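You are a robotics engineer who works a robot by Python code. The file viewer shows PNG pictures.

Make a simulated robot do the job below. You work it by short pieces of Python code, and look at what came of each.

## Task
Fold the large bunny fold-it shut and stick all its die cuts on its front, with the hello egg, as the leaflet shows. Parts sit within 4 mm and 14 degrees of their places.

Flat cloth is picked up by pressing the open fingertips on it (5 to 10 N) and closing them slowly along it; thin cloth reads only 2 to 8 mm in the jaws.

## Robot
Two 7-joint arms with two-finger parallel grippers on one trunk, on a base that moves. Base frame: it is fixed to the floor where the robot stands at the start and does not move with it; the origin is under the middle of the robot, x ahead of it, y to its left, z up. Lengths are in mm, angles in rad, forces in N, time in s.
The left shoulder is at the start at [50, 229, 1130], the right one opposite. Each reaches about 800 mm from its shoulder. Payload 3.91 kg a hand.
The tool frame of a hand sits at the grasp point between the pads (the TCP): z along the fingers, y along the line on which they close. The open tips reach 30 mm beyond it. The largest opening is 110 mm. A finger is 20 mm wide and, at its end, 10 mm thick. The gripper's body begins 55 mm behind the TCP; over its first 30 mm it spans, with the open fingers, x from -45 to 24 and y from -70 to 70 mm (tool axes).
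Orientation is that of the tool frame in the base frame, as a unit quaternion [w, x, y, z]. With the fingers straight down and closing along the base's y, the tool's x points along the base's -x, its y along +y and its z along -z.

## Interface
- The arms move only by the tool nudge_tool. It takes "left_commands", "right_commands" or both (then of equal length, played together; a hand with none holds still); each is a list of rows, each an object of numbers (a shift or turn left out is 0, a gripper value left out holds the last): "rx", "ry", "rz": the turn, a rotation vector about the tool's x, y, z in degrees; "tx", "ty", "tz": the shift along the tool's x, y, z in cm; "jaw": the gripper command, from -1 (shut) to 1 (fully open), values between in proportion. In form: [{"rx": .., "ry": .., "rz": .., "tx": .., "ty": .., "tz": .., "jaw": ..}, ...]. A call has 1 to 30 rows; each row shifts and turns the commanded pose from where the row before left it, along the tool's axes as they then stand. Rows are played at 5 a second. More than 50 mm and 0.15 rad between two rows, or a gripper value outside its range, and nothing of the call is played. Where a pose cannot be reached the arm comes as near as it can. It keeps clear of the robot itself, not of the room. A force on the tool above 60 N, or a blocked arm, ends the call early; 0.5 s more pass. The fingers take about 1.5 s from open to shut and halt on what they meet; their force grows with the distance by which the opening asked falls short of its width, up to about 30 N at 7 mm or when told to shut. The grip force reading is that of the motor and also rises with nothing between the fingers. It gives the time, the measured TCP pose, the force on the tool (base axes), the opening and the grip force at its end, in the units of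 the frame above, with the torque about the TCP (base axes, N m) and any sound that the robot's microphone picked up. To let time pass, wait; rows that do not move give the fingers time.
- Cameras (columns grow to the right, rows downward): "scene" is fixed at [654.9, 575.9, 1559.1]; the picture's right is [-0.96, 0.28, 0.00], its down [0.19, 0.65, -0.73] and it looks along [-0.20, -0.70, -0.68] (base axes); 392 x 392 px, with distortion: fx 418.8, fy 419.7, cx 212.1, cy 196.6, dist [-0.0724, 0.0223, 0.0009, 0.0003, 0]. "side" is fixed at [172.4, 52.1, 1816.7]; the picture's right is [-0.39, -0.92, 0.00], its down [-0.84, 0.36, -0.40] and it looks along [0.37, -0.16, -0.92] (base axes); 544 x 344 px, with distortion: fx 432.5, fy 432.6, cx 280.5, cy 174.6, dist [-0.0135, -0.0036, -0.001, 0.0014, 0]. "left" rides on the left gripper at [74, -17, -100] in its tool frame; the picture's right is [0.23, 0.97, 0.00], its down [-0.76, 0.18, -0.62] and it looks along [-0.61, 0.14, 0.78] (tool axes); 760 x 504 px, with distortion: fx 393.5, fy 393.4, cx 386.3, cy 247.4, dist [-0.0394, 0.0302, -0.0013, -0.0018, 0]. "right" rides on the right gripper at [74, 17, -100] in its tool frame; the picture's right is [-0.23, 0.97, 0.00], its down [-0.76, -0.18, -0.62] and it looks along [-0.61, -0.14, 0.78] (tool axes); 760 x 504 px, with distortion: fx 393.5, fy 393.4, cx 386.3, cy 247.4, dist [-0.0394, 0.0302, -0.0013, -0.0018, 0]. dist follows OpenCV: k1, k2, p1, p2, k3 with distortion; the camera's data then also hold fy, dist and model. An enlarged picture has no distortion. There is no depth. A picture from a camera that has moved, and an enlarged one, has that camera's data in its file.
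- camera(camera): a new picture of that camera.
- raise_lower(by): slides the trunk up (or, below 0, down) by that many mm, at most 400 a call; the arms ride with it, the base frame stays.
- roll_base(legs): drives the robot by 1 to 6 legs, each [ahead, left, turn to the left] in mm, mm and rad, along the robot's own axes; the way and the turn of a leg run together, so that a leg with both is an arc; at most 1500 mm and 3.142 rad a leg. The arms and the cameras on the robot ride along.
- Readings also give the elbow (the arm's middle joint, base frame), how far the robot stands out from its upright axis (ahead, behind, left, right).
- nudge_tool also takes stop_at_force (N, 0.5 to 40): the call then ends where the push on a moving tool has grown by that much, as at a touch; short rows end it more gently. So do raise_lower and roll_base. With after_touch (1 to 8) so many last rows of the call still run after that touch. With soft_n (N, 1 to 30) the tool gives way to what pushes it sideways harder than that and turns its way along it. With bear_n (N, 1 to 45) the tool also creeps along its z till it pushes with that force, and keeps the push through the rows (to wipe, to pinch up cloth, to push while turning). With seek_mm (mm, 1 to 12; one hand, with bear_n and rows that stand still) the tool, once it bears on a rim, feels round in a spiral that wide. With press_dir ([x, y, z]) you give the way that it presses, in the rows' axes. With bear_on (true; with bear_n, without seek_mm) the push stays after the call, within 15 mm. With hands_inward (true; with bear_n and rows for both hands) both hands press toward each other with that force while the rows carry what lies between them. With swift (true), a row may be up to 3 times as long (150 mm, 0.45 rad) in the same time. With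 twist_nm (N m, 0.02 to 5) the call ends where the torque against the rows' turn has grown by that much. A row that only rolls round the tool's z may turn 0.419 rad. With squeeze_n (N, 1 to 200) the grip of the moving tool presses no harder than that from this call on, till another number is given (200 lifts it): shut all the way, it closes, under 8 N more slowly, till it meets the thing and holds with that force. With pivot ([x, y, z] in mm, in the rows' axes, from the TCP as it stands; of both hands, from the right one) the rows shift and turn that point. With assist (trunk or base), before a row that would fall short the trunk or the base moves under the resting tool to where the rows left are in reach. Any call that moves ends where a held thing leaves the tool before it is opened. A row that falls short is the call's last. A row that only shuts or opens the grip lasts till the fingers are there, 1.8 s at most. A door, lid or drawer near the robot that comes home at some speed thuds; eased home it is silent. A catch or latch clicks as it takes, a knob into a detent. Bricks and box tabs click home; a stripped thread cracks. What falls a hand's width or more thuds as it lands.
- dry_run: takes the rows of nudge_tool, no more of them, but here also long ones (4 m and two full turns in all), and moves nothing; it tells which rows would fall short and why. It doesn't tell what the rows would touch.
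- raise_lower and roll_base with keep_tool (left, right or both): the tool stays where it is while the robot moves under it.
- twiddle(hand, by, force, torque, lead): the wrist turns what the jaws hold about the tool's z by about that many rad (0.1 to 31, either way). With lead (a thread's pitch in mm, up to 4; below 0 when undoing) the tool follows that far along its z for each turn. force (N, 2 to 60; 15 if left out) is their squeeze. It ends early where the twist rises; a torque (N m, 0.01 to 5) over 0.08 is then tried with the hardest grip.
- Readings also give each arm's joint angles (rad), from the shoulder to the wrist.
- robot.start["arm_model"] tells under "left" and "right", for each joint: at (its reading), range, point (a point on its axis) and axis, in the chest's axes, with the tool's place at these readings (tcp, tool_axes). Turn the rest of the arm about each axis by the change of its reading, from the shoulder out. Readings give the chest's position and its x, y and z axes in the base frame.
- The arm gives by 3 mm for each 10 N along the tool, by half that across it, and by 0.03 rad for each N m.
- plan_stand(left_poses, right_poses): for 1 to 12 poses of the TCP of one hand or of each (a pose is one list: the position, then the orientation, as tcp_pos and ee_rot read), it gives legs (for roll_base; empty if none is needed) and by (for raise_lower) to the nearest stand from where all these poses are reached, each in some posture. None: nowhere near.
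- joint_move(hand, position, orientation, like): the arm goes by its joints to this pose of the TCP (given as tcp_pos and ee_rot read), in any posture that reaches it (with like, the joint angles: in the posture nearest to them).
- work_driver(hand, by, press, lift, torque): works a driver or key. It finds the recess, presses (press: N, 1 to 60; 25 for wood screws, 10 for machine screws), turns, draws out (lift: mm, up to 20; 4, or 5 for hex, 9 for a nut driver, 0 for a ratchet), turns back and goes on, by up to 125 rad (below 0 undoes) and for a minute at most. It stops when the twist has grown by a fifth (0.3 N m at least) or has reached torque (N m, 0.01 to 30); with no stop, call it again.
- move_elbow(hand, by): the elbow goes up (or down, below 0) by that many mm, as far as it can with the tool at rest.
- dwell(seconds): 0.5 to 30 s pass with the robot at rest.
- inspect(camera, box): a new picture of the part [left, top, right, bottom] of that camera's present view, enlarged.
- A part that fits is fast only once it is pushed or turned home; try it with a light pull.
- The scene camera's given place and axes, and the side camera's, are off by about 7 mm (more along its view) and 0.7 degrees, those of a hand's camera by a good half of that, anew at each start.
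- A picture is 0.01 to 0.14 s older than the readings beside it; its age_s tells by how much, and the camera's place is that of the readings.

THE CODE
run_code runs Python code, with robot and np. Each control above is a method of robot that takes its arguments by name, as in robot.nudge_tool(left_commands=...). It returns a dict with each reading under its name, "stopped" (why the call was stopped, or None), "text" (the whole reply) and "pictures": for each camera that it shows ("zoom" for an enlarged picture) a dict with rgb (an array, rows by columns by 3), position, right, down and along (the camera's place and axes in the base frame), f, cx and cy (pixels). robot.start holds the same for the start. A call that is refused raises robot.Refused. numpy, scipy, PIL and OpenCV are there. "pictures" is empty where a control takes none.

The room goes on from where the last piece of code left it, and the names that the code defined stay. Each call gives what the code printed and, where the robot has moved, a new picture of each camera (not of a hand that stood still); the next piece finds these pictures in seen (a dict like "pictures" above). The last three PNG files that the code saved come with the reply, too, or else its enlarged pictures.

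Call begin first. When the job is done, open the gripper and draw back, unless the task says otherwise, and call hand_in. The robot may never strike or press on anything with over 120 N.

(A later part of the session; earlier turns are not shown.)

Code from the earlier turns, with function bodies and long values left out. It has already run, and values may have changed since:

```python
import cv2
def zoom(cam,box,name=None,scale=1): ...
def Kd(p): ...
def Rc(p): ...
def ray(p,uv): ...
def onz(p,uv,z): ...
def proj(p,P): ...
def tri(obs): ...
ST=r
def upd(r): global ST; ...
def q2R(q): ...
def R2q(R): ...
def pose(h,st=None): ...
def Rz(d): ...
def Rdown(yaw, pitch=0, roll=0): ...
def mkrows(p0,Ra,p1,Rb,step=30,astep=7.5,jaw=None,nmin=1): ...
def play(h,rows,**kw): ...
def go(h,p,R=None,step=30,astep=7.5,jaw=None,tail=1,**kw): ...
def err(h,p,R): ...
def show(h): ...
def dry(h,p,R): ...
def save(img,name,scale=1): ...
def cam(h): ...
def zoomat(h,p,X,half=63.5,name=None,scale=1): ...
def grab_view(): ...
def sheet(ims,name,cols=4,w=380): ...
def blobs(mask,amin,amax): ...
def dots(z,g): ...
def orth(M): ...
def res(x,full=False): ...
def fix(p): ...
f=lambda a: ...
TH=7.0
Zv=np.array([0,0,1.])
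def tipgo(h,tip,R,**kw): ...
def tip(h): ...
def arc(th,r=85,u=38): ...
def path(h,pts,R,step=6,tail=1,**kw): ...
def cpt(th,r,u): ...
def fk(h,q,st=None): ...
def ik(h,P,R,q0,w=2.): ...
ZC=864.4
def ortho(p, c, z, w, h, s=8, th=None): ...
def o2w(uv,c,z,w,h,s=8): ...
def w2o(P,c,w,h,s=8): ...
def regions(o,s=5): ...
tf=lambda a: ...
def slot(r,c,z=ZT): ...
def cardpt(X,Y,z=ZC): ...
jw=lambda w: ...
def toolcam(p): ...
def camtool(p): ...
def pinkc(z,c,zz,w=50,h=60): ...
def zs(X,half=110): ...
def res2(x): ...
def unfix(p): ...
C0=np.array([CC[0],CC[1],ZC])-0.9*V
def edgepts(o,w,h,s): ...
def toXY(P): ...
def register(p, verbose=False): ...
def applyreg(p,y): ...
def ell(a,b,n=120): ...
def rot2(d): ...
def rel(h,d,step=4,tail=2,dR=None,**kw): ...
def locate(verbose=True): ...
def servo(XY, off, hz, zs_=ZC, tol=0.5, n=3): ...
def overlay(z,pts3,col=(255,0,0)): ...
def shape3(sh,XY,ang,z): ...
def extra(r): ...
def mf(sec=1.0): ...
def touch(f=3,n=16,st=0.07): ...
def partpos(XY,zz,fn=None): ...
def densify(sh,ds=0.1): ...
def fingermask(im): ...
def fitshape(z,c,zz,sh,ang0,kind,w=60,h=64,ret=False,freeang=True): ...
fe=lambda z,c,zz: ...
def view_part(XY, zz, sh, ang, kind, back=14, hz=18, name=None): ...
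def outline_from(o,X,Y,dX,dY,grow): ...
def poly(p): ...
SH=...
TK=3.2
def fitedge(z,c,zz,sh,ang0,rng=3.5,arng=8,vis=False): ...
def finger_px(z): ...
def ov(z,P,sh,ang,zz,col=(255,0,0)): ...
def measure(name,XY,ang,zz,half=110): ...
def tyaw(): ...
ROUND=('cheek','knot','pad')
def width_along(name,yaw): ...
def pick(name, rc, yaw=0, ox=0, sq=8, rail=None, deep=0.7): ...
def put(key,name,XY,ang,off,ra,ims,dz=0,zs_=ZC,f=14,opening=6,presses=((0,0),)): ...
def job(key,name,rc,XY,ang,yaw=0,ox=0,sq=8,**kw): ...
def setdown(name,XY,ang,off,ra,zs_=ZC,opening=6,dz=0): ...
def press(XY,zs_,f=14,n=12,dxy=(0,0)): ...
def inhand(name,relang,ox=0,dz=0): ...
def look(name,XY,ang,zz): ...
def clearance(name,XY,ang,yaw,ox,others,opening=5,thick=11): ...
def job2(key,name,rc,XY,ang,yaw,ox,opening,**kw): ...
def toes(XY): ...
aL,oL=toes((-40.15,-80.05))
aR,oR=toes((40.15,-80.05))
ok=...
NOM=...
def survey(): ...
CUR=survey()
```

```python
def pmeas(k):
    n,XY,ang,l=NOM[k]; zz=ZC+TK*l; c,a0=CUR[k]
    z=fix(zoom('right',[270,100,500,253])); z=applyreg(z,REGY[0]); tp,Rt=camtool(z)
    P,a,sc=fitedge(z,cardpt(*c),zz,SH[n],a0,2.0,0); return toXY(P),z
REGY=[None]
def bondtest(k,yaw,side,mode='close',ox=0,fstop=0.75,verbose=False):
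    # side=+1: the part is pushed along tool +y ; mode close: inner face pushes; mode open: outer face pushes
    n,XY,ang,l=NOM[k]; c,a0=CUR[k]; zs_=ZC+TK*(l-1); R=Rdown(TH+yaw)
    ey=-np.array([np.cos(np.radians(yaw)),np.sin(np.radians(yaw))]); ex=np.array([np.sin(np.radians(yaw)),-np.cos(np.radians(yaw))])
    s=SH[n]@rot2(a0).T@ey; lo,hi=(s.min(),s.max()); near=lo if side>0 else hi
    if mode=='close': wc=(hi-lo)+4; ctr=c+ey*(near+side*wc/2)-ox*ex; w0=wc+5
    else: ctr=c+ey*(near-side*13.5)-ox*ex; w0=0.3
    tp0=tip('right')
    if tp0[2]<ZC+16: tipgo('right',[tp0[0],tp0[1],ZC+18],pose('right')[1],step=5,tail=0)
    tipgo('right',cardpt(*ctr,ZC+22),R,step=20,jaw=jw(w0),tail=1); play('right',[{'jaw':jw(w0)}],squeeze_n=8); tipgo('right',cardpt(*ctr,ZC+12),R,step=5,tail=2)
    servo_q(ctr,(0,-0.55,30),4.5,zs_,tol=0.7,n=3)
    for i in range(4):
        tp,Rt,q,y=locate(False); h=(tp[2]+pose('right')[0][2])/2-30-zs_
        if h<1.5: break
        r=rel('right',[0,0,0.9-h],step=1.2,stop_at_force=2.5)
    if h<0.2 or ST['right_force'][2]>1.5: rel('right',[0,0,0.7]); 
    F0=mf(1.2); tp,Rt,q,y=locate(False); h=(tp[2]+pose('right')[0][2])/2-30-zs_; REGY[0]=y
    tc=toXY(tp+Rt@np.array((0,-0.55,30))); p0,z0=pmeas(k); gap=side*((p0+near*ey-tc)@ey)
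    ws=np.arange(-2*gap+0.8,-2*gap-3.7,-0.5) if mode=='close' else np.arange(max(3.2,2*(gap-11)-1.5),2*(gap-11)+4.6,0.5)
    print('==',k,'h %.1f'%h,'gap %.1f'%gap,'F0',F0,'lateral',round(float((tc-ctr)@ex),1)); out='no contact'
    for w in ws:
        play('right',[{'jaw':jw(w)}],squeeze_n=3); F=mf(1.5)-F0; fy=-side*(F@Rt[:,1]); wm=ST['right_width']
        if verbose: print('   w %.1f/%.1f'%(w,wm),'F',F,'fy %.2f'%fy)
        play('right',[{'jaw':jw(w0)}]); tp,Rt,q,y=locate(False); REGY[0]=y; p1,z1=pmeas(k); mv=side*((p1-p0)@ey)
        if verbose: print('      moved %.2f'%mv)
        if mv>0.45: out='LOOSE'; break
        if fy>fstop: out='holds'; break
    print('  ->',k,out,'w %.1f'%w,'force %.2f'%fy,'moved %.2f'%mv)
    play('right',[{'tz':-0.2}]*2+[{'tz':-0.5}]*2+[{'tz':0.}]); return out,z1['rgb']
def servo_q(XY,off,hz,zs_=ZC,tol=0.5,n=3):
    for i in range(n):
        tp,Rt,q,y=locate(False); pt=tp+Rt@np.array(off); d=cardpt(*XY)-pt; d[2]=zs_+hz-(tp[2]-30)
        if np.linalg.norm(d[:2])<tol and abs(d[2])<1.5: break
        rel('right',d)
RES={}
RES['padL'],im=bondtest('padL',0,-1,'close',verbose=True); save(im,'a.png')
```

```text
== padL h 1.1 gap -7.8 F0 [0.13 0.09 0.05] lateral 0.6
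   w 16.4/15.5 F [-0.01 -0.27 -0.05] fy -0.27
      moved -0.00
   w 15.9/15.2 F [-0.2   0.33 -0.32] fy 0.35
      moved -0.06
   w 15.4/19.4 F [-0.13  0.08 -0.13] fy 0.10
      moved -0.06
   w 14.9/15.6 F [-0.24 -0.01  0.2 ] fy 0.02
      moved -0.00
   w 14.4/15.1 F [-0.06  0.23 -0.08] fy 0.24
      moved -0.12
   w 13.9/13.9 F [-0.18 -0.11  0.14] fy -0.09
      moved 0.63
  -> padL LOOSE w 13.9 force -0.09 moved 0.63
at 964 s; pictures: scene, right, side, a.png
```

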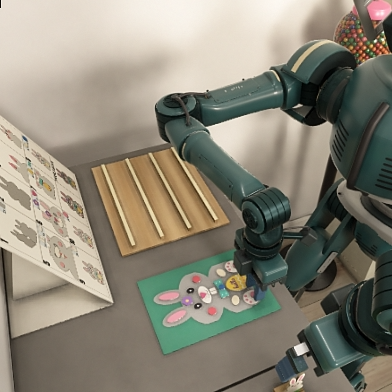

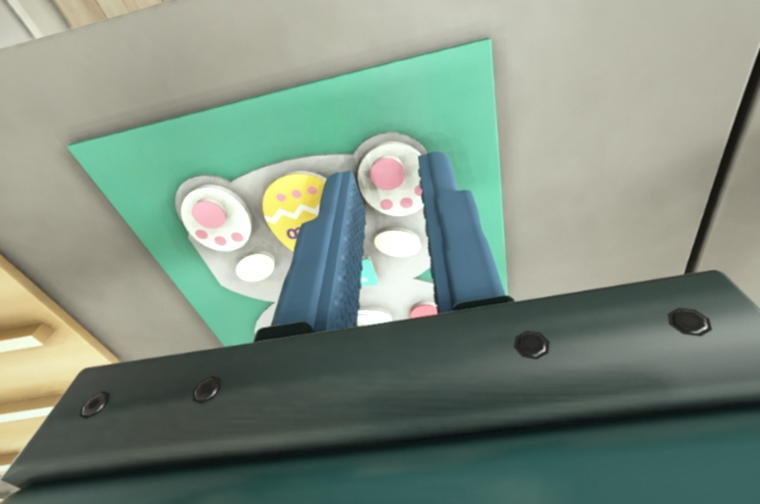

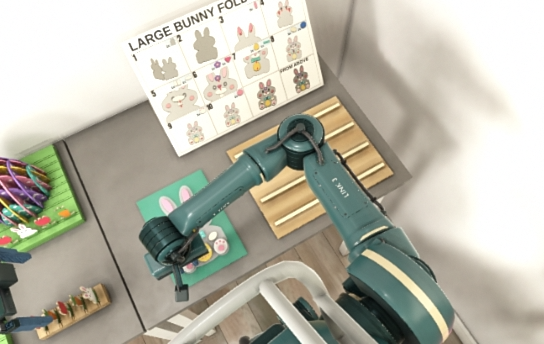

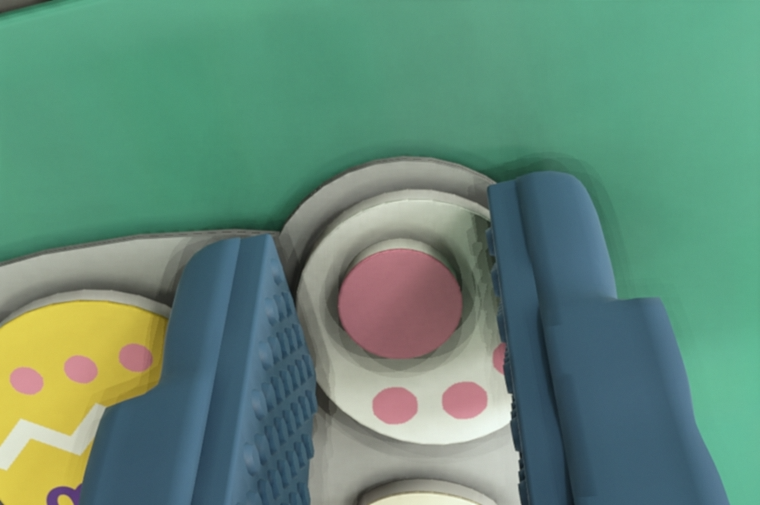

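```python
def curpos(k):
    tp,Rt,q,y=locate(False); REGY[0]=y; p,z=pmeas(k); return p,toXY(tp+Rt@np.array((0,-0.55,30))),(tp[2]+pose('right')[0][2])/2-30,z
def pushtest(k,yaw,side,fs=1.2,depth=1.0,opening=12):
    n,XY,ang,l=NOM[k]; c,a0=CUR[k]; zs_=ZC+TK*(l-1); R=Rdown(TH+yaw)
    ey=-np.array([np.cos(np.radians(yaw)),np.sin(np.radians(yaw))])
    s=SH[n]@rot2(a0).T@ey; lo,hi=(s.min(),s.max()); near=lo if side>0 else hi; w0=hi-lo+opening
    ctr=c+ey*(near+side*(w0/2-2.5))
    tp0=tip('right')
    if tp0[2]<ZC+14: tipgo('right',[tp0[0],tp0[1],ZC+16],pose('right')[1],step=5,tail=0)
    tipgo('right',cardpt(*ctr,ZC+16),R,step=15,jaw=jw(w0),tail=1); play('right',[{'jaw':jw(w0)}],squeeze_n=8)
    servo_q(ctr,(0,-0.55,30),4.5,zs_,tol=0.8,n=3)
    for i in range(4):
        p0,tc,h,z=curpos(k); h-=zs_
        if h<1.5: break
        r=rel('right',[0,0,0.9-h],step=1.2,stop_at_force=2.5)
    if h<0.3 or ST['right_force'][2]>1.5: rel('right',[0,0,0.7])
    p0,tc,h,z=curpos(k); h-=zs_; gap=side*((p0+near*ey-tc)@ey)+ST['right_width']/2+0.3; print('==',k,'at',p0-XY,'h %.1f gap %.1f'%(h,gap))
    for j in range(6):
        nrow=int(max(gap+0.2,0.8)/0.2)
        r=upd(robot.nudge_tool(right_commands=[{'ty':side*0.02}]*min(nrow,26)+[{'ty':0.}]*3,stop_at_force=fs)); st=r['stopped']
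        F=mf(1.0); p1,tc,h,z=curpos(k); mv=side*((p1-p0)@ey); gap=side*((p1+near*ey-tc)@ey)+ST['right_width']/2+0.3
        print('   ',(st or '')[:22],'Fend',r['right_force'],'F',F,'moved %.2f gap %.2f h %.1f'%(mv,gap,h-zs_))
        if st or mv>depth*0.7: break
    play('right',[{'ty':-side*0.15},{'tz':0.},{'tz':-0.3},{'tz':-0.5},{'tz':-0.5},{'tz':0.}])
    p2,tc,h,z=curpos(k); CUR[k]=(p2,a0); print('   after: moved %.2f'%(side*((p2-p0)@ey)),p2-XY); return z
CUR['padL']=(CUR['padL'][0]+np.array([0.6,0]),0)
z=pushtest('padL',0,-1)
press(CUR['padL'][0],ZC+2*TK,15)
z=pushtest('padL',0,+1); save(z['rgb'],'a.png')
```

```text
== padL at [ 0.04 -0.31] h 1.3 gap 3.1
     Fend [-0.5, 0.5, 0.1] F [0.05 0.39 0.05] moved 0.18 gap 0.81 h 1.3
     Fend [-0.6, -0.2, 0.5] F [-0.23 -0.08  0.21] moved 0.94 gap 0.36 h -0.1
   after: moved 0.50 [ 0.54 -0.25]
 servo err XY [3.85 0.  ] h 10.8 reg [ 0.19  0.29  0.02 -0.13]
 servo err XY [ 0.89 -0.14] h 4.2 reg [ 0.1  -1.   -0.23 -0.02]
  press [-0.19, -2.45, 14.29] [0.0, -2.6, 15.2] h 1.5 []
== padL at [ 0.28 -0.87] h -0.0 gap 2.2
    stopped in row 6 (righ Fend [0.1, -0.9, 0.6] F [0.16 0.24 0.27] moved 0.05 gap 1.44 h 0.1
   after: moved 0.24 [ 0.04 -0.94]
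at 995 s; pictures: scene, right, side, a.png
```

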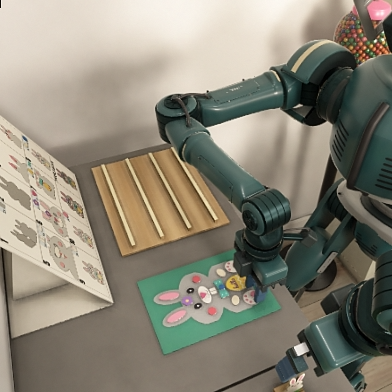

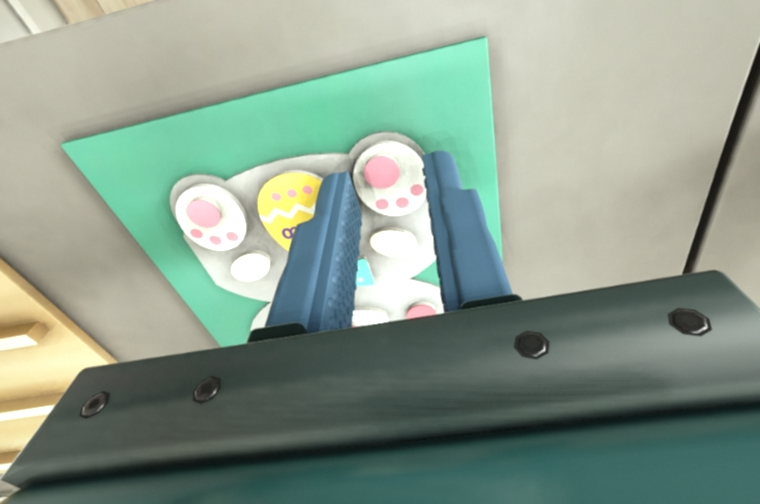

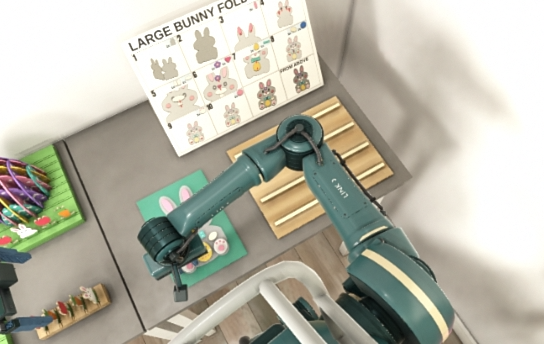

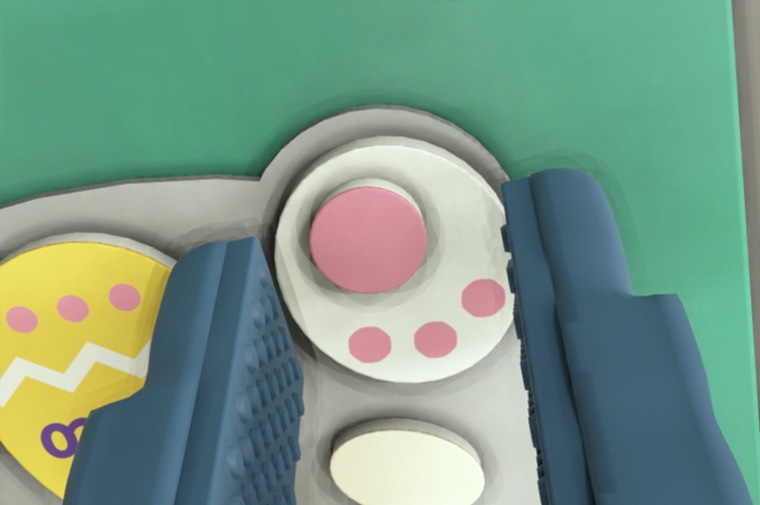

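```python
def curpos(k):
    tp,Rt,q,y=locate(False); REGY[0]=y; p,z=pmeas(k); raw=tp[2]-y[2]
    return p,toXY(tp+Rt@np.array((0,-0.55,30))),(2*tp[2]+pose('right')[0][2])/3-30,z
def pushtest(k,yaw,side,fs=1.2,depth=1.0,opening=12,hw=(1.0,1.9)):
    n,XY,ang,l=NOM[k]; c,a0=CUR[k]; zs_=ZC+TK*(l-1); R=Rdown(TH+yaw)
    ey=-np.array([np.cos(np.radians(yaw)),np.sin(np.radians(yaw))])
    s=SH[n]@rot2(a0).T@ey; lo,hi=(s.min(),s.max()); near=lo if side>0 else hi; w0=hi-lo+opening
    ctr=c+ey*(near+side*(w0/2-2.5))
    tp0=tip('right')
    if tp0[2]<ZC+14: tipgo('right',[tp0[0],tp0[1],ZC+16],pose('right')[1],step=5,tail=0)
    tipgo('right',cardpt(*ctr,ZC+16),R,step=15,jaw=jw(w0),tail=1); play('right',[{'jaw':jw(w0)}],squeeze_n=8)
    servo_q(ctr,(0,-0.55,30),4.5,zs_,tol=0.8,n=3)
    for i in range(6):
        p0,tc,h,z=curpos(k); h-=zs_
        if hw[0]<h<hw[1]: break
        r=rel('right',[0,0,(1.5-h)*0.8],step=1.2,stop_at_force=2.5)
    p0,tc,h,z=curpos(k); h-=zs_; gap=side*((p0+near*ey-tc)@ey)+ST['right_width']/2+0.3; print('==',k,'at',p0-XY,'h %.1f gap %.1f'%(h,gap))
    for j in range(6):
        nrow=int(max(gap-0.3,0.8)/0.2)
        r=upd(robot.nudge_tool(right_commands=[{'ty':side*0.02}]*min(nrow,26)+[{'ty':0.}]*3,stop_at_force=fs)); st=r['stopped']
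        F=mf(1.0); p1,tc,h,z=curpos(k); mv=side*((p1-p0)@ey); gap=side*((p1+near*ey-tc)@ey)+ST['right_width']/2+0.3
        print('   ',(st or '')[:22],'Fend',r['right_force'],'F',F,'moved %.2f gap %.2f h %.1f'%(mv,gap,h-zs_))
        if (st and gap<0.9) or mv>depth*0.7 or np.linalg.norm(F[:2])>1.0: break
    play('right',[{'ty':-side*0.15},{'tz':0.},{'tz':-0.3},{'tz':-0.5},{'tz':-0.5},{'tz':0.}])
    p2,tc,h,z=curpos(k); CUR[k]=(p2,a0); print('   after: moved %.2f'%(side*((p2-p0)@ey)),p2-XY); return z
z=pushtest('padL',0,+1); save(z['rgb'],'a.png')
```

```text
== padL at [ 0.23 -0.94] h 1.8 gap 3.0
     Fend [-0.2, 0.0, -0.6] F [-0.11  0.18  0.1 ] moved -0.06 gap 0.45 h 0.8
     Fend [0.2, -0.3, 0.2] F [ 0.06 -0.09  0.02] moved 0.07 gap 0.21 h 1.5
    stopped in row 3 (righ Fend [0.2, -0.3, 0.0] F [0.01 0.06 0.14] moved 0.94 gap 0.15 h 1.9
   after: moved 1.00 [-0.77 -0.94]
at 1012 s; pictures: scene, side, a.png
```

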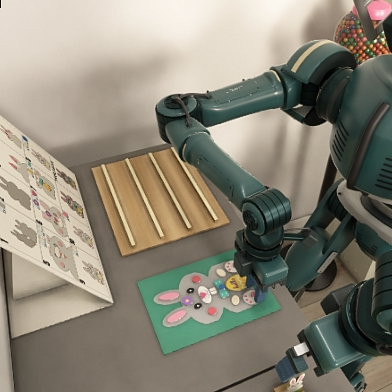

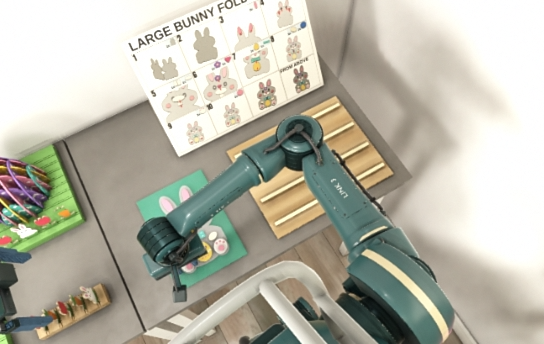

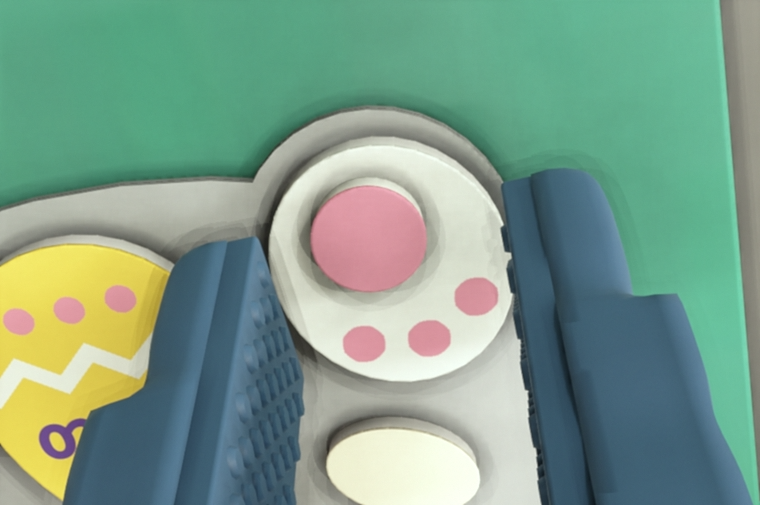

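```python
CUR1={k:(v[0].copy(),v[1]) for k,v in CUR.items()}
tipgo('right',tip('right')+6*Zv,pose('right')[1])
press(CUR['padL'][0],ZC+2*TK,14)
CUR=survey()
print({k:round(float(np.linalg.norm(CUR[k][0]-CUR1[k][0])),2) for k in CUR})
```

```text
servo err XY [-3.04  0.57] h 18.0 reg [-0.96  0.28  1.25  0.03]
 servo err XY [-1.06 -0.67] h 2.8 reg [-1.08  1.15 -0.38 -0.19]
  press [-0.39, -1.59, 13.15] [0.0, -0.6, 12.2] h 0.7 []
reg [-1.37  0.84  0.01 -0.04] n 2197 mad 0.13
teeth   [0.75 0.25] dist 0.8 ang -2.0 0.98
egg     [-0.19  0.06] dist 0.2 ang 0.5 1.0
bow     [0.13 0.25] dist 0.3 ang 0.0 0.97
pawL    [-0.87  1.13] dist 1.4 ang -1.5 1.0
pawR    [ 0.13 -0.25] dist 0.3 ang -2.0 1.0
knot    [ 0.37 -1.19] dist 1.2 ang 0.0 0.98
footL   [-1.87  0.37] dist 1.9 ang 0.0 1.0
footR   [-0.19  1.06] dist 1.1 ang -6.5 1.0
padL    [-1.94 -1.44] dist 2.4 ang 0.0 0.88
padR    [0.   0.13] dist 0.1 ang 0.0 0.89
reg [-0.38  0.27 -1.23  0.02] n 2422 mad 0.15
earL    [0.12 0.19] dist 0.2 ang 0.5 0.99
earR    [-0.56 -1.44] dist 1.5 ang -0.5 0.99
eyeL    [ 0.31 -0.69] dist 0.8 ang 4.0 1.0
eyeR    [0.37 0.25] dist 0.4 ang 3.0 1.0
cheekL  [ 0.38 -0.88] dist 1.0 ang 0.0 0.99
cheekR  [ 0.31 -0.75] dist 0.8 ang 0.0 0.99
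muzzle  [-0.44 -0.06] dist 0.4 ang 1.0 1.0
flower  [-0.25 -0.38] dist 0.5 ang 0.0 0.99
nose    [-2.   -0.44] dist 2.0 ang 1.0 0.99
{'teeth': 0.06, 'egg': 0.0, 'bow': 0.0, 'pawL': 0.0, 'pawR': 0.06, 'knot': 0.06, 'footL': 0.06, 'footR': 0.06, 'padL': 1.27, 'padR': 0.06, 'earL': 0.06, 'earR': 0.0, 'eyeL': 0.0, 'eyeR': 0.08, 'cheekL': 0.06, 'cheekR': 0.0, 'muzzle': 0.0, 'flower': 0.0, 'nose': 0.0}
at 1025 s; pictures: scene, right, side, final.png
```

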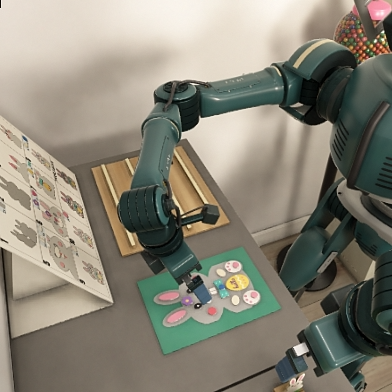

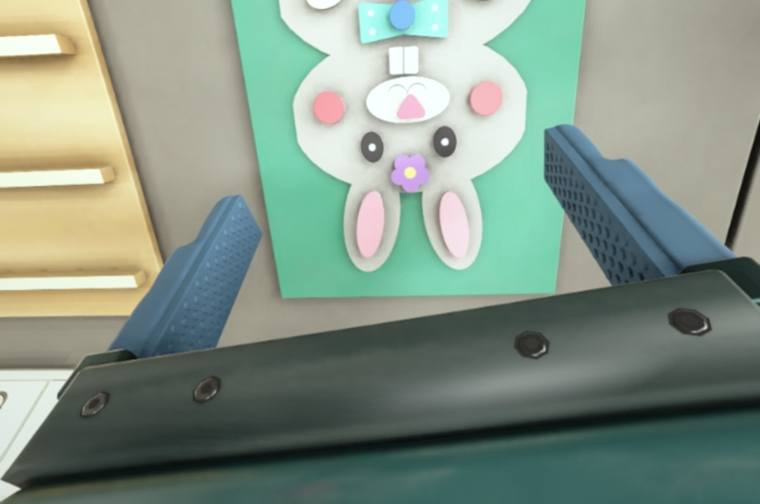

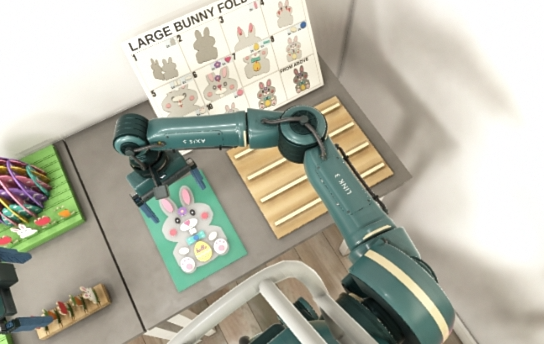

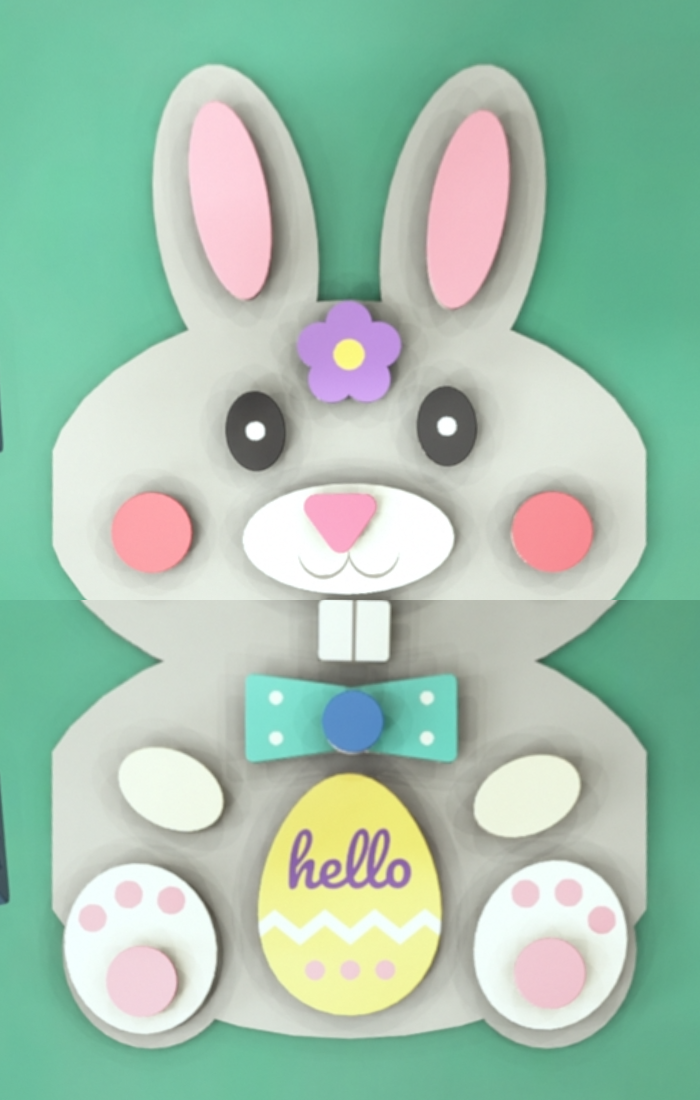

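```python
k='padL'; zs2=ZC+TK; TG=np.array([-39.9,-84.4])
tipgo('right',cardpt(*CUR[k][0],ZC+45),Rdown(TH+6),jaw=jw(24)); tipgo('right',cardpt(*CUR[k][0],ZC+13),Rdown(TH+6),step=8,tail=2); play('right',[{'jaw':jw(23)}],squeeze_n=8)
p0,tc,h,z=curpos(k); print('near view',p0-NOM[k][1])
servo_q(p0,(0,-0.55,30),3.0,zs2,tol=0.6,n=4); touch(1.5)
play('right',[{'jaw':-1}]+[{'tz':0.}]*4,squeeze_n=8); print(ST['right_width'],ST['right_force']); play('right',[{'tz':-0.15}]*3+[{'tz':0.}])
off,ra,im0=inhand('pad',0)
e=setdown('pad',TG,6,off,0,zs2)
d,a,im1,z=measure('pad',TG,0,zs2+TK); CUR[k]=(TG+d,0); dF,aF,im2,z=measure('foot',NOM['footL'][1],12.7,ZC+TK)
sheet([im0,im1],'a.png',2,600)
```

```text
near view [-1.26 -0.81]
13.3 [-0.7, -0.4, 0.1]
  in hand [ 0.2  -0.24 26.8 ] relang 0.0 score 0.67 w 13.3
  in hand [ 0.34 -0.24 26.8 ] relang 0.0 score 0.66 w 13.3
 servo err XY [-1.17 -0.79] h 6.7 reg [-0.06  0.85  0.08 -0.02]
 servo err XY [ 0.04 -0.32] h 3.5 reg [1.   0.8  0.89 0.09]
  touch h 0.9 -0.1 err [-0.48  0.51]
  pad off [-0.43  0.62] ang 0.0 score 0.93
  foot off [-0.19  0.5 ] ang 0.0 score 0.62
at 1043 s; pictures: scene, right, side, a.png
```

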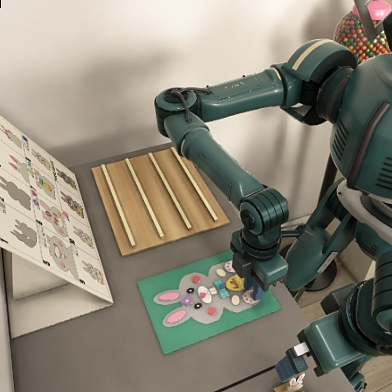

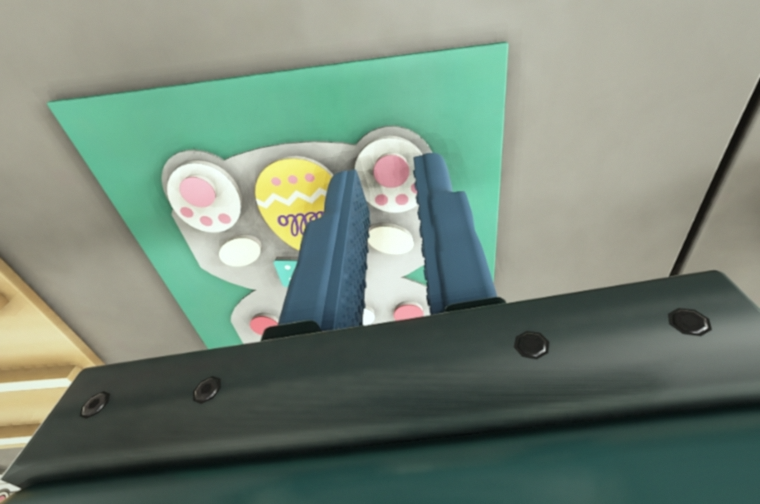

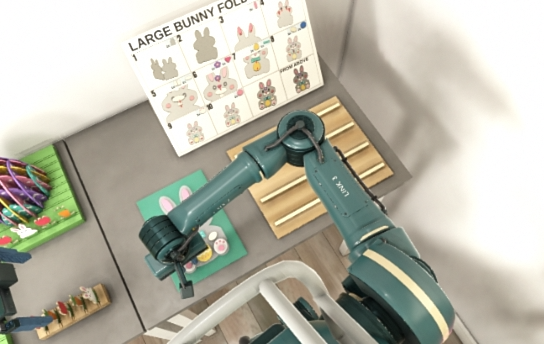

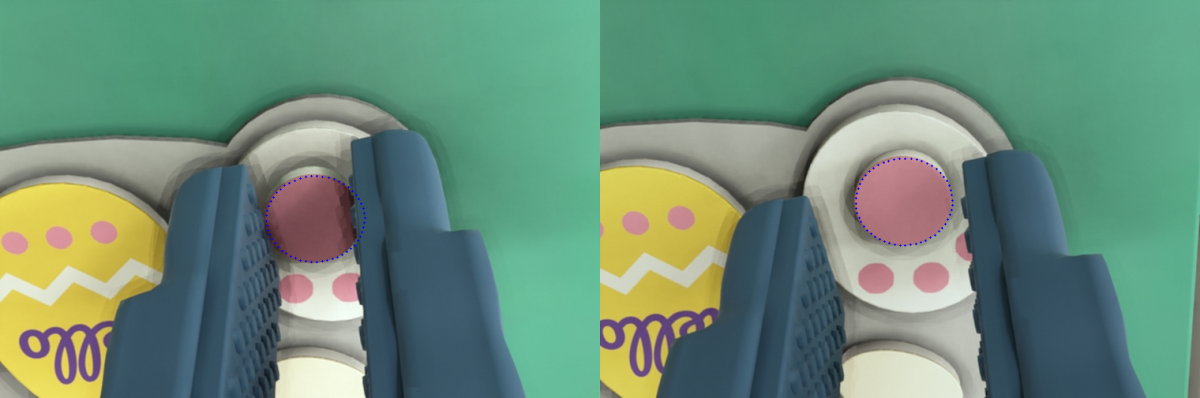

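```python
def track(lbl):
    tp,Rt,q,y=locate(False); z=applyreg(fix(zoom('right',[320,120,450,206])),y)
    P,a,mad=fitshape(z,cardpt(*CUR[k][0]),ZC+2*TK,SH['pad'],0,'pink',w=22,h=22,freeang=False)
    print(lbl,toXY(P)-TG,'mad %.2f'%mad,'tool',toXY(tp+Rt@np.array((0,-0.5,30)))-TG,'h %.1f'%(tp[2]-30-ZC-2*TK),ST['right_force']); return z['rgb']
play('right',[{'jaw':jw(0.6)}]+[{'tz':0.}],squeeze_n=8)
servo_q(CUR[k][0]+np.array([-0.6,6.5]),(0,-0.5,30),3.5,ZC+2*TK,tol=0.8,n=3)
ims=[track('above')]; touch(); ims.append(track('touch'))
r=play('right',[{'tz':0.}]*12,bear_n=14); print(r['right_mean force']); ims.append(track('load'))
play('right',[{'tz':-0.8}]+[{'tz':-0.6}]*2+[{'tz':0.}]); ims.append(track('lifted'))
sheet(ims,'a.png',4,400)
```

```text
above [-0.29  0.21] mad 0.04 tool [-0.88  7.43] h 2.3 [-0.3, 0.0, -0.1]
touch [-0.07  0.2 ] mad 0.03 tool [-0.05  6.98] h 0.6 [0.3, 0.3, 1.9]
[1.41, -2.33, 13.27]
load [-0.21  0.07] mad 0.03 tool [-0.56  6.91] h 0.1 [1.7, -2.0, 13.1]
lifted [-0.24  0.27] mad 0.05 tool [-0.53  6.84] h 14.2 [-0.3, 1.1, -0.3]
at 1052 s; pictures: scene, right, side, a.png
```

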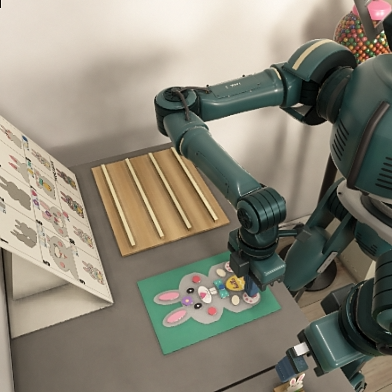

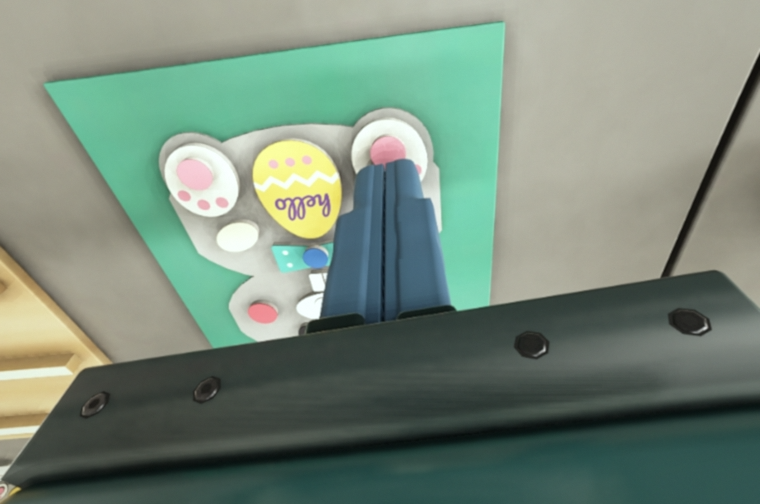

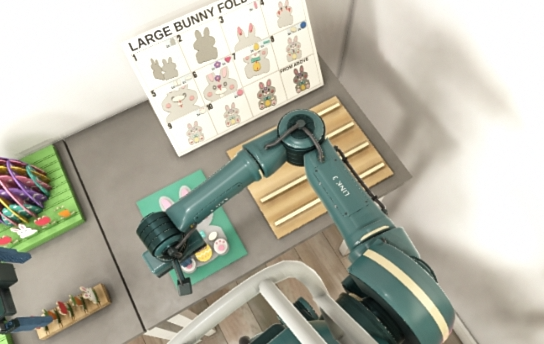

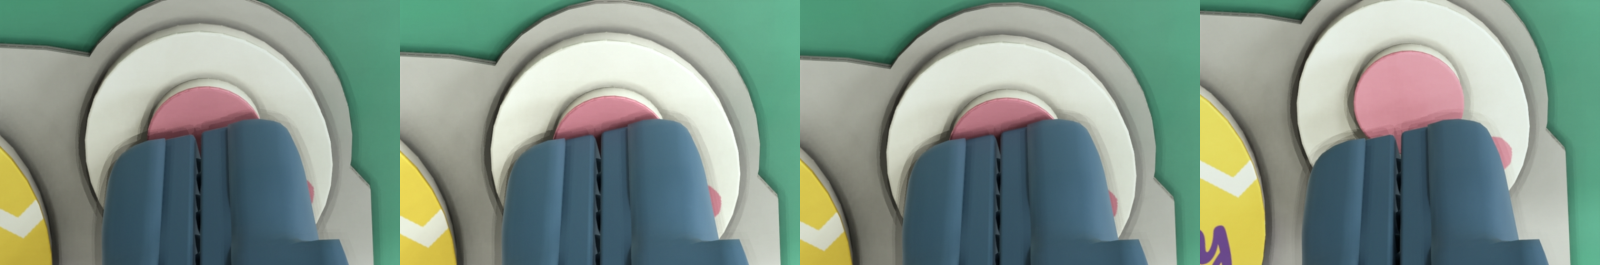

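```python
CUR=survey()
go('right',[500,40,1040],Rdown(TH,0),jaw=1); go('right',[450,-170,1080],Rdown(TH,0),jaw=1); show('right'); show('left')
r=upd(robot.dwell(seconds=5))
a=zoom('scene',[130,240,300,370]); b=zoom('side',[110,150,290,300]); sheet([cv2.resize(a['rgb'],(600,600)),cv2.resize(b['rgb'],(949,600))[:,120:720]],'b.png',2,600)
```

```text
reg [0.5  0.15 1.11 0.06] n 2219 mad 0.14
teeth   [0.87 0.25] dist 0.9 ang 0.0 0.98
egg     [-0.06  0.12] dist 0.1 ang 0.5 1.0
bow     [0.25 0.31] dist 0.4 ang 0.0 0.97
pawL    [-0.75  1.13] dist 1.4 ang -1.5 1.0
pawR    [ 0.25 -0.13] dist 0.3 ang -1.0 1.0
knot    [ 0.5  -1.13] dist 1.2 ang 0.0 0.98
footL   [-0.31  0.13] dist 0.3 ang 2.0 1.0
footR   [-0.    1.13] dist 1.1 ang -6.0 1.0
padL    [-1.06  0.37] dist 1.1 ang 0.0 0.88
padR    [0.19 0.19] dist 0.3 ang 0.0 0.88
reg [-0.08  0.55  1.55 -0.01] n 2400 mad 0.15
earL    [0.06 0.31] dist 0.3 ang 0.5 0.99
earR    [-0.56 -1.38] dist 1.5 ang -0.5 0.99
eyeL    [ 0.25 -0.69] dist 0.7 ang 3.5 1.0
eyeR    [0.25 0.31] dist 0.4 ang 3.5 1.0
cheekL  [ 0.25 -0.88] dist 0.9 ang 0.0 0.99
cheekR  [ 0.25 -0.81] dist 0.8 ang 0.0 0.99
muzzle  [-0.5  -0.06] dist 0.5 ang 1.0 1.0
flower  [-0.31 -0.32] dist 0.4 ang 0.0 0.99
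nose    [-2.12 -0.44] dist 2.2 ang 1.0 0.99
right p [ 450.5 -170.6 1080.5] ypr [ 6.88  0.12 -0.11] F [ 0.4 -0.3  0.2] w 109.4 gf 0.0 q [ 1.81  1.45 -1.27  2.3  -1.17  1.94 -1.99] elb [ 352.8 -431.2 1154.5] t 1059.2
left p [ 445.2  397.9 1098.8] ypr [-83.14 -14.98   0.08] F [ 1.  -0.2  0.2] w 109.9 gf 0.1 q [ 1.57  0.82 -1.09  1.62  1.83 -1.89 -0.89] elb [ 192.8  550.7 1145.5] t 1059.2
at 1064 s; pictures: scene, right, side, final.png, b.png
```

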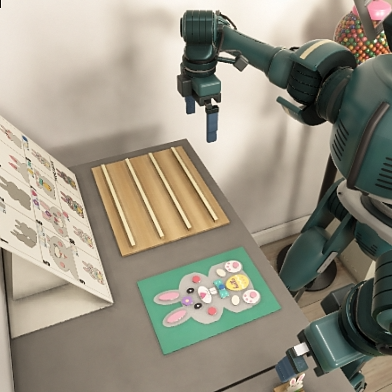

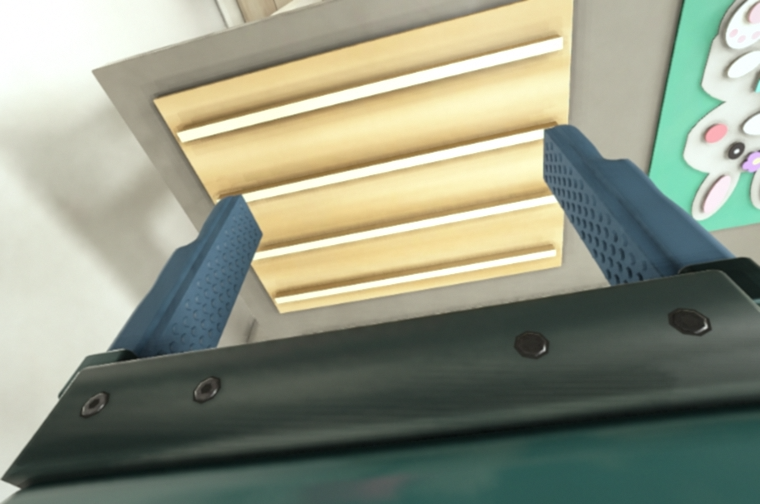

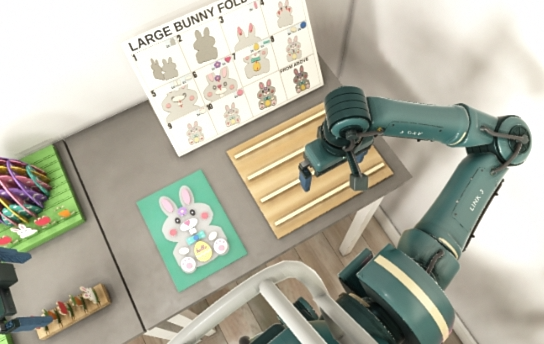

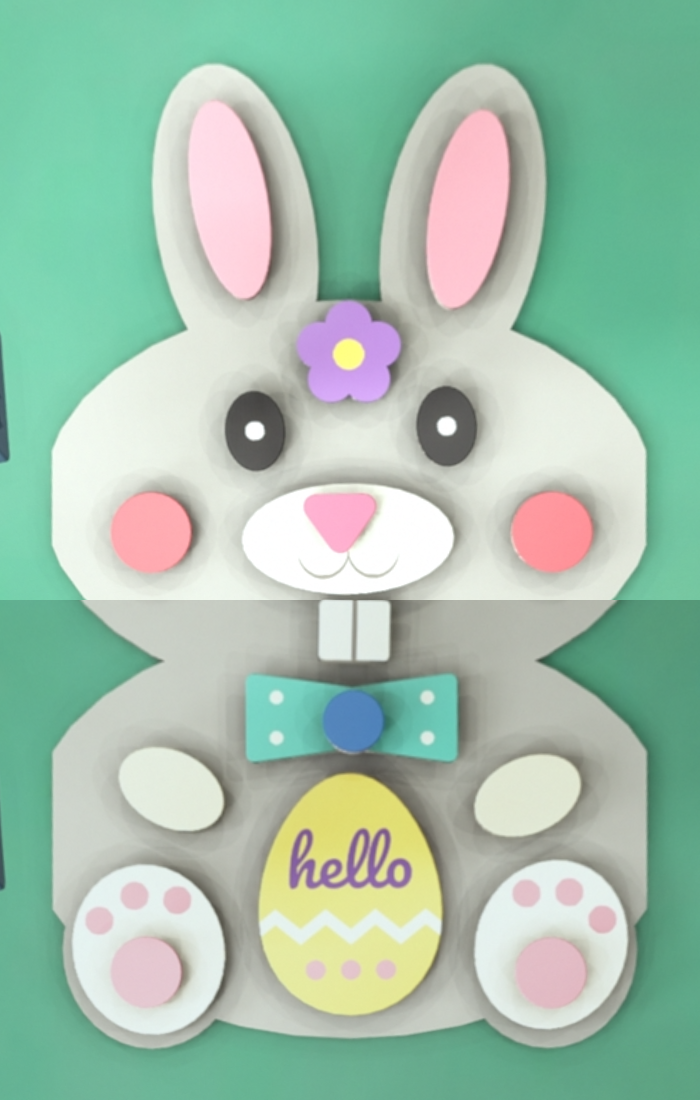

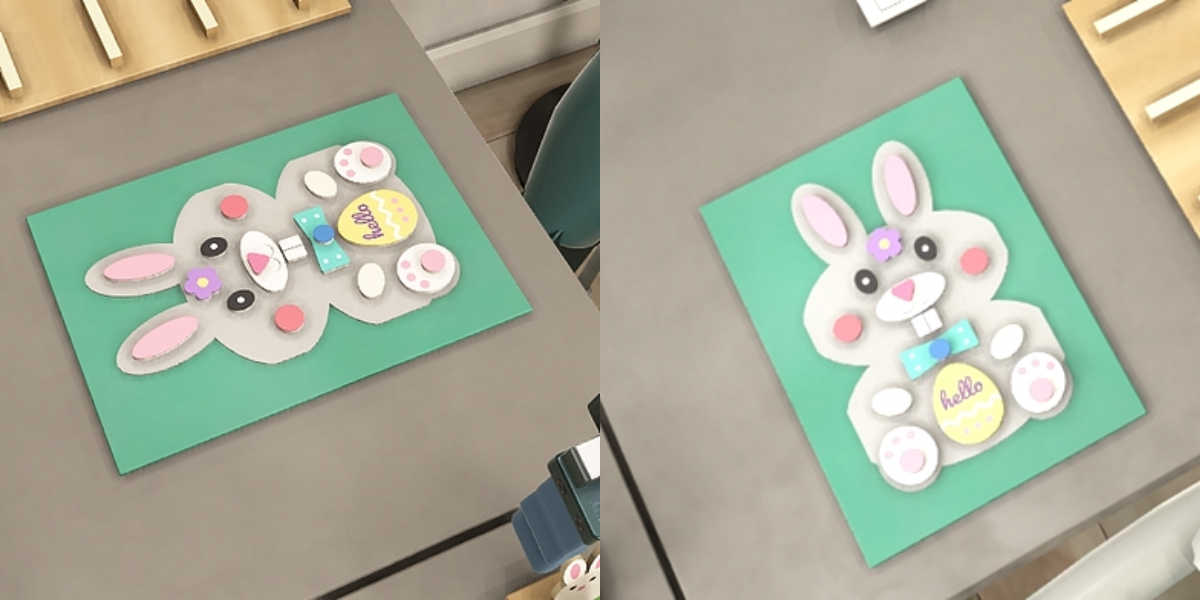

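```python
go('right',[480,100,1000],Rdown(TH,0)); 
tipgo('right',cardpt(0,-45,915),Rdown(TH),jaw=jw(0.6),tail=2); play('right',[{'jaw':jw(0.6)}],squeeze_n=8)
print('before the pads: R [-4.91 11.45 3.69 11.68 10.33 6.19]'); toes((-40.15,-80.05)); toes((40.15,-80.05))
n_=np.array([-0.707,0.707]); c=CUR['footL'][0]+16.8*n_
tipgo('right',cardpt(*c,ZC+22),Rdown(TH+45),tail=1); tipgo('right',cardpt(*c,ZC+13),Rdown(TH+45),step=5,tail=2)
servo_q(c,(0,-0.5,30),4.5,ZC+TK,tol=0.8,n=4); touch(); tp,Rt,q,y=locate(False); h=(tp[2]-30+tip('right')[2])/2-ZC-TK; print('h',h,toXY(tp)-c)
im0=zoom('right',[290,110,480,236])['rgb']
if h<1.6:
    r=play('right',[{'tz':0.}]*12,bear_n=15); print(r['right_mean force'])
play('right',[{'tz':-0.8}]+[{'tz':-0.6}]*2+[{'tz':0.}])
tipgo('right',cardpt(*CUR['padL'][0],ZC+20),Rdown(TH+6),tail=2)
press(CUR['padL'][0],ZC+2*TK,14,dxy=(0,2))
tipgo('right',cardpt(0,-45,915),Rdown(TH),tail=2); toes((-40.15,-80.05))
tipgo('right',cardpt(26,2.4,ZC+22),Rdown(TH-90),tail=2); print('muzzle before the nose: [0,-0.31] 1.0'); d,a,im1,z=measure('muzzle',(0,2.4),0,ZC+TK)
sheet([im0,im1],'a.png',2,600)
```

```text
before the pads: R [-4.91 11.45 3.69 11.68 10.33 6.19]
[-9.98  6.12 -2.95 11.1   5.62 10.22] angle 14.7
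[-4.79 11.52  3.81 11.75 10.45  6.26] angle -19.1
h 0.1506817810412029 [-1.63 -0.39]
[-0.24, -2.11, 14.64]
 servo err XY [ 2.75 -2.55] h 13.3 reg [-0.51  0.9  -0.22 -0.09]
 servo err XY [-1.14 -0.23] h 2.7 reg [-1.69 -0.57  0.31 -0.1 ]
  press [-0.25, -2.22, 13.4] [-0.4, -2.9, 15.7] h 0.7 []
[-10.07   6.12  -3.04  11.11   5.53  10.23] angle 14.7
muzzle before the nose: [0,-0.31] 1.0
  muzzle off [ 0.   -0.37] ang 1.0 score 1.0
at 1093 s; pictures: scene, right, side, a.png
```

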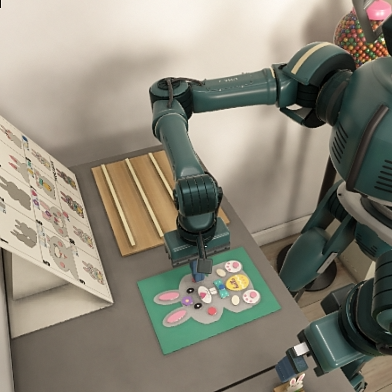

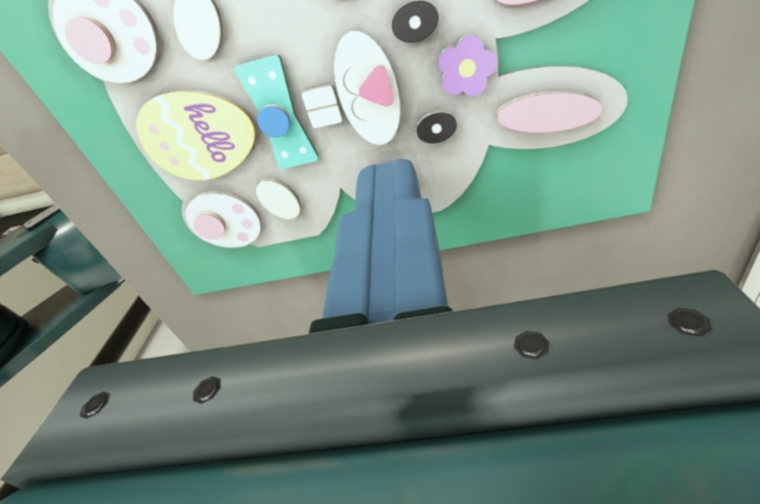

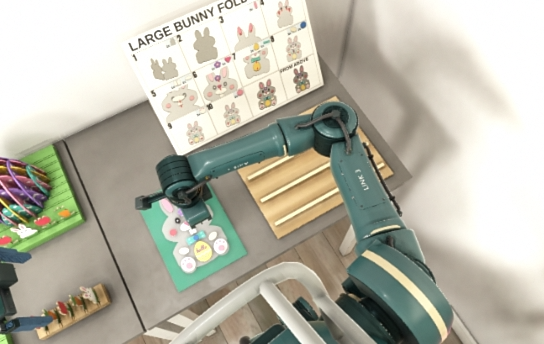

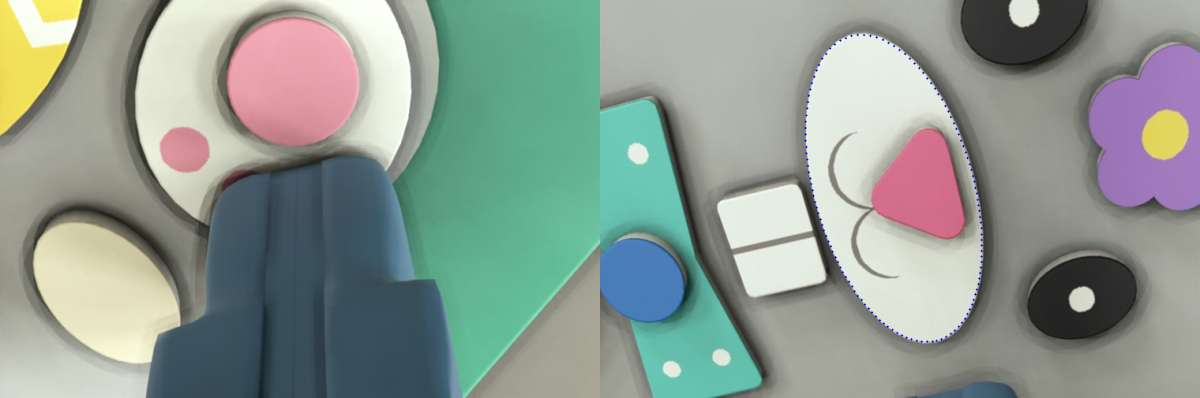

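```python
tipgo('right',tip('right')+25*Zv,pose('right')[1]); tipgo('right',cardpt(0,-30,930),Rdown(TH))
CUR=survey()
go('right',[500,40,1040],Rdown(TH,0),jaw=1); go('right',[450,-170,1080],Rdown(TH,0),jaw=1); show('right')
r=upd(robot.dwell(seconds=3))
a=zoom('scene',[130,240,300,370],'b.png',1.5)
```

```text
reg [-0.81 -0.9   1.47 -0.01] n 2204 mad 0.15
teeth   [0.87 0.19] dist 0.9 ang -2.0 0.98
egg     [-0.12  0.06] dist 0.1 ang 0.5 1.0
bow     [0.19 0.25] dist 0.3 ang 0.0 0.97
pawL    [-0.81  1.13] dist 1.4 ang -1.5 1.0
pawR    [ 0.19 -0.19] dist 0.3 ang -2.0 1.0
knot    [ 0.44 -1.13] dist 1.2 ang 0.0 0.98
footL   [-0.37  0.13] dist 0.4 ang 2.0 1.0
footR   [-0.12  1.12] dist 1.1 ang -6.0 1.0
padL    [-1.12  0.37] dist 1.2 ang 0.0 0.88
padR    [0.12 0.19] dist 0.2 ang 0.0 0.88
reg [-0.05  0.69 -0.16  0.06] n 2464 mad 0.16
earL    [0.06 0.25] dist 0.3 ang 0.5 0.99
earR    [-0.56 -1.38] dist 1.5 ang -0.5 0.99
eyeL    [ 0.25 -0.69] dist 0.7 ang 3.5 1.0
eyeR    [0.31 0.31] dist 0.4 ang 5.0 1.0
cheekL  [ 0.31 -0.88] dist 0.9 ang 0.0 0.99
cheekR  [ 0.25 -0.81] dist 0.8 ang 0.0 0.99
muzzle  [-0.5  -0.06] dist 0.5 ang 1.0 1.0
flower  [-0.37 -0.38] dist 0.5 ang 0.5 0.99
nose    [-2.12 -0.44] dist 2.2 ang 1.0 0.99
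right p [ 449.6 -170.6 1081.9] ypr [ 7.22 -0.11 -0.12] F [-0.1 -0.1  0.2] w 110.0 gf 0.0 q [ 1.71  1.43 -1.14  2.3  -1.16  1.97 -1.97] elb [ 356.1 -428.5 1151.2] t 1103.9
at 1107 s; pictures: scene, right, side, final.png, b.png
```

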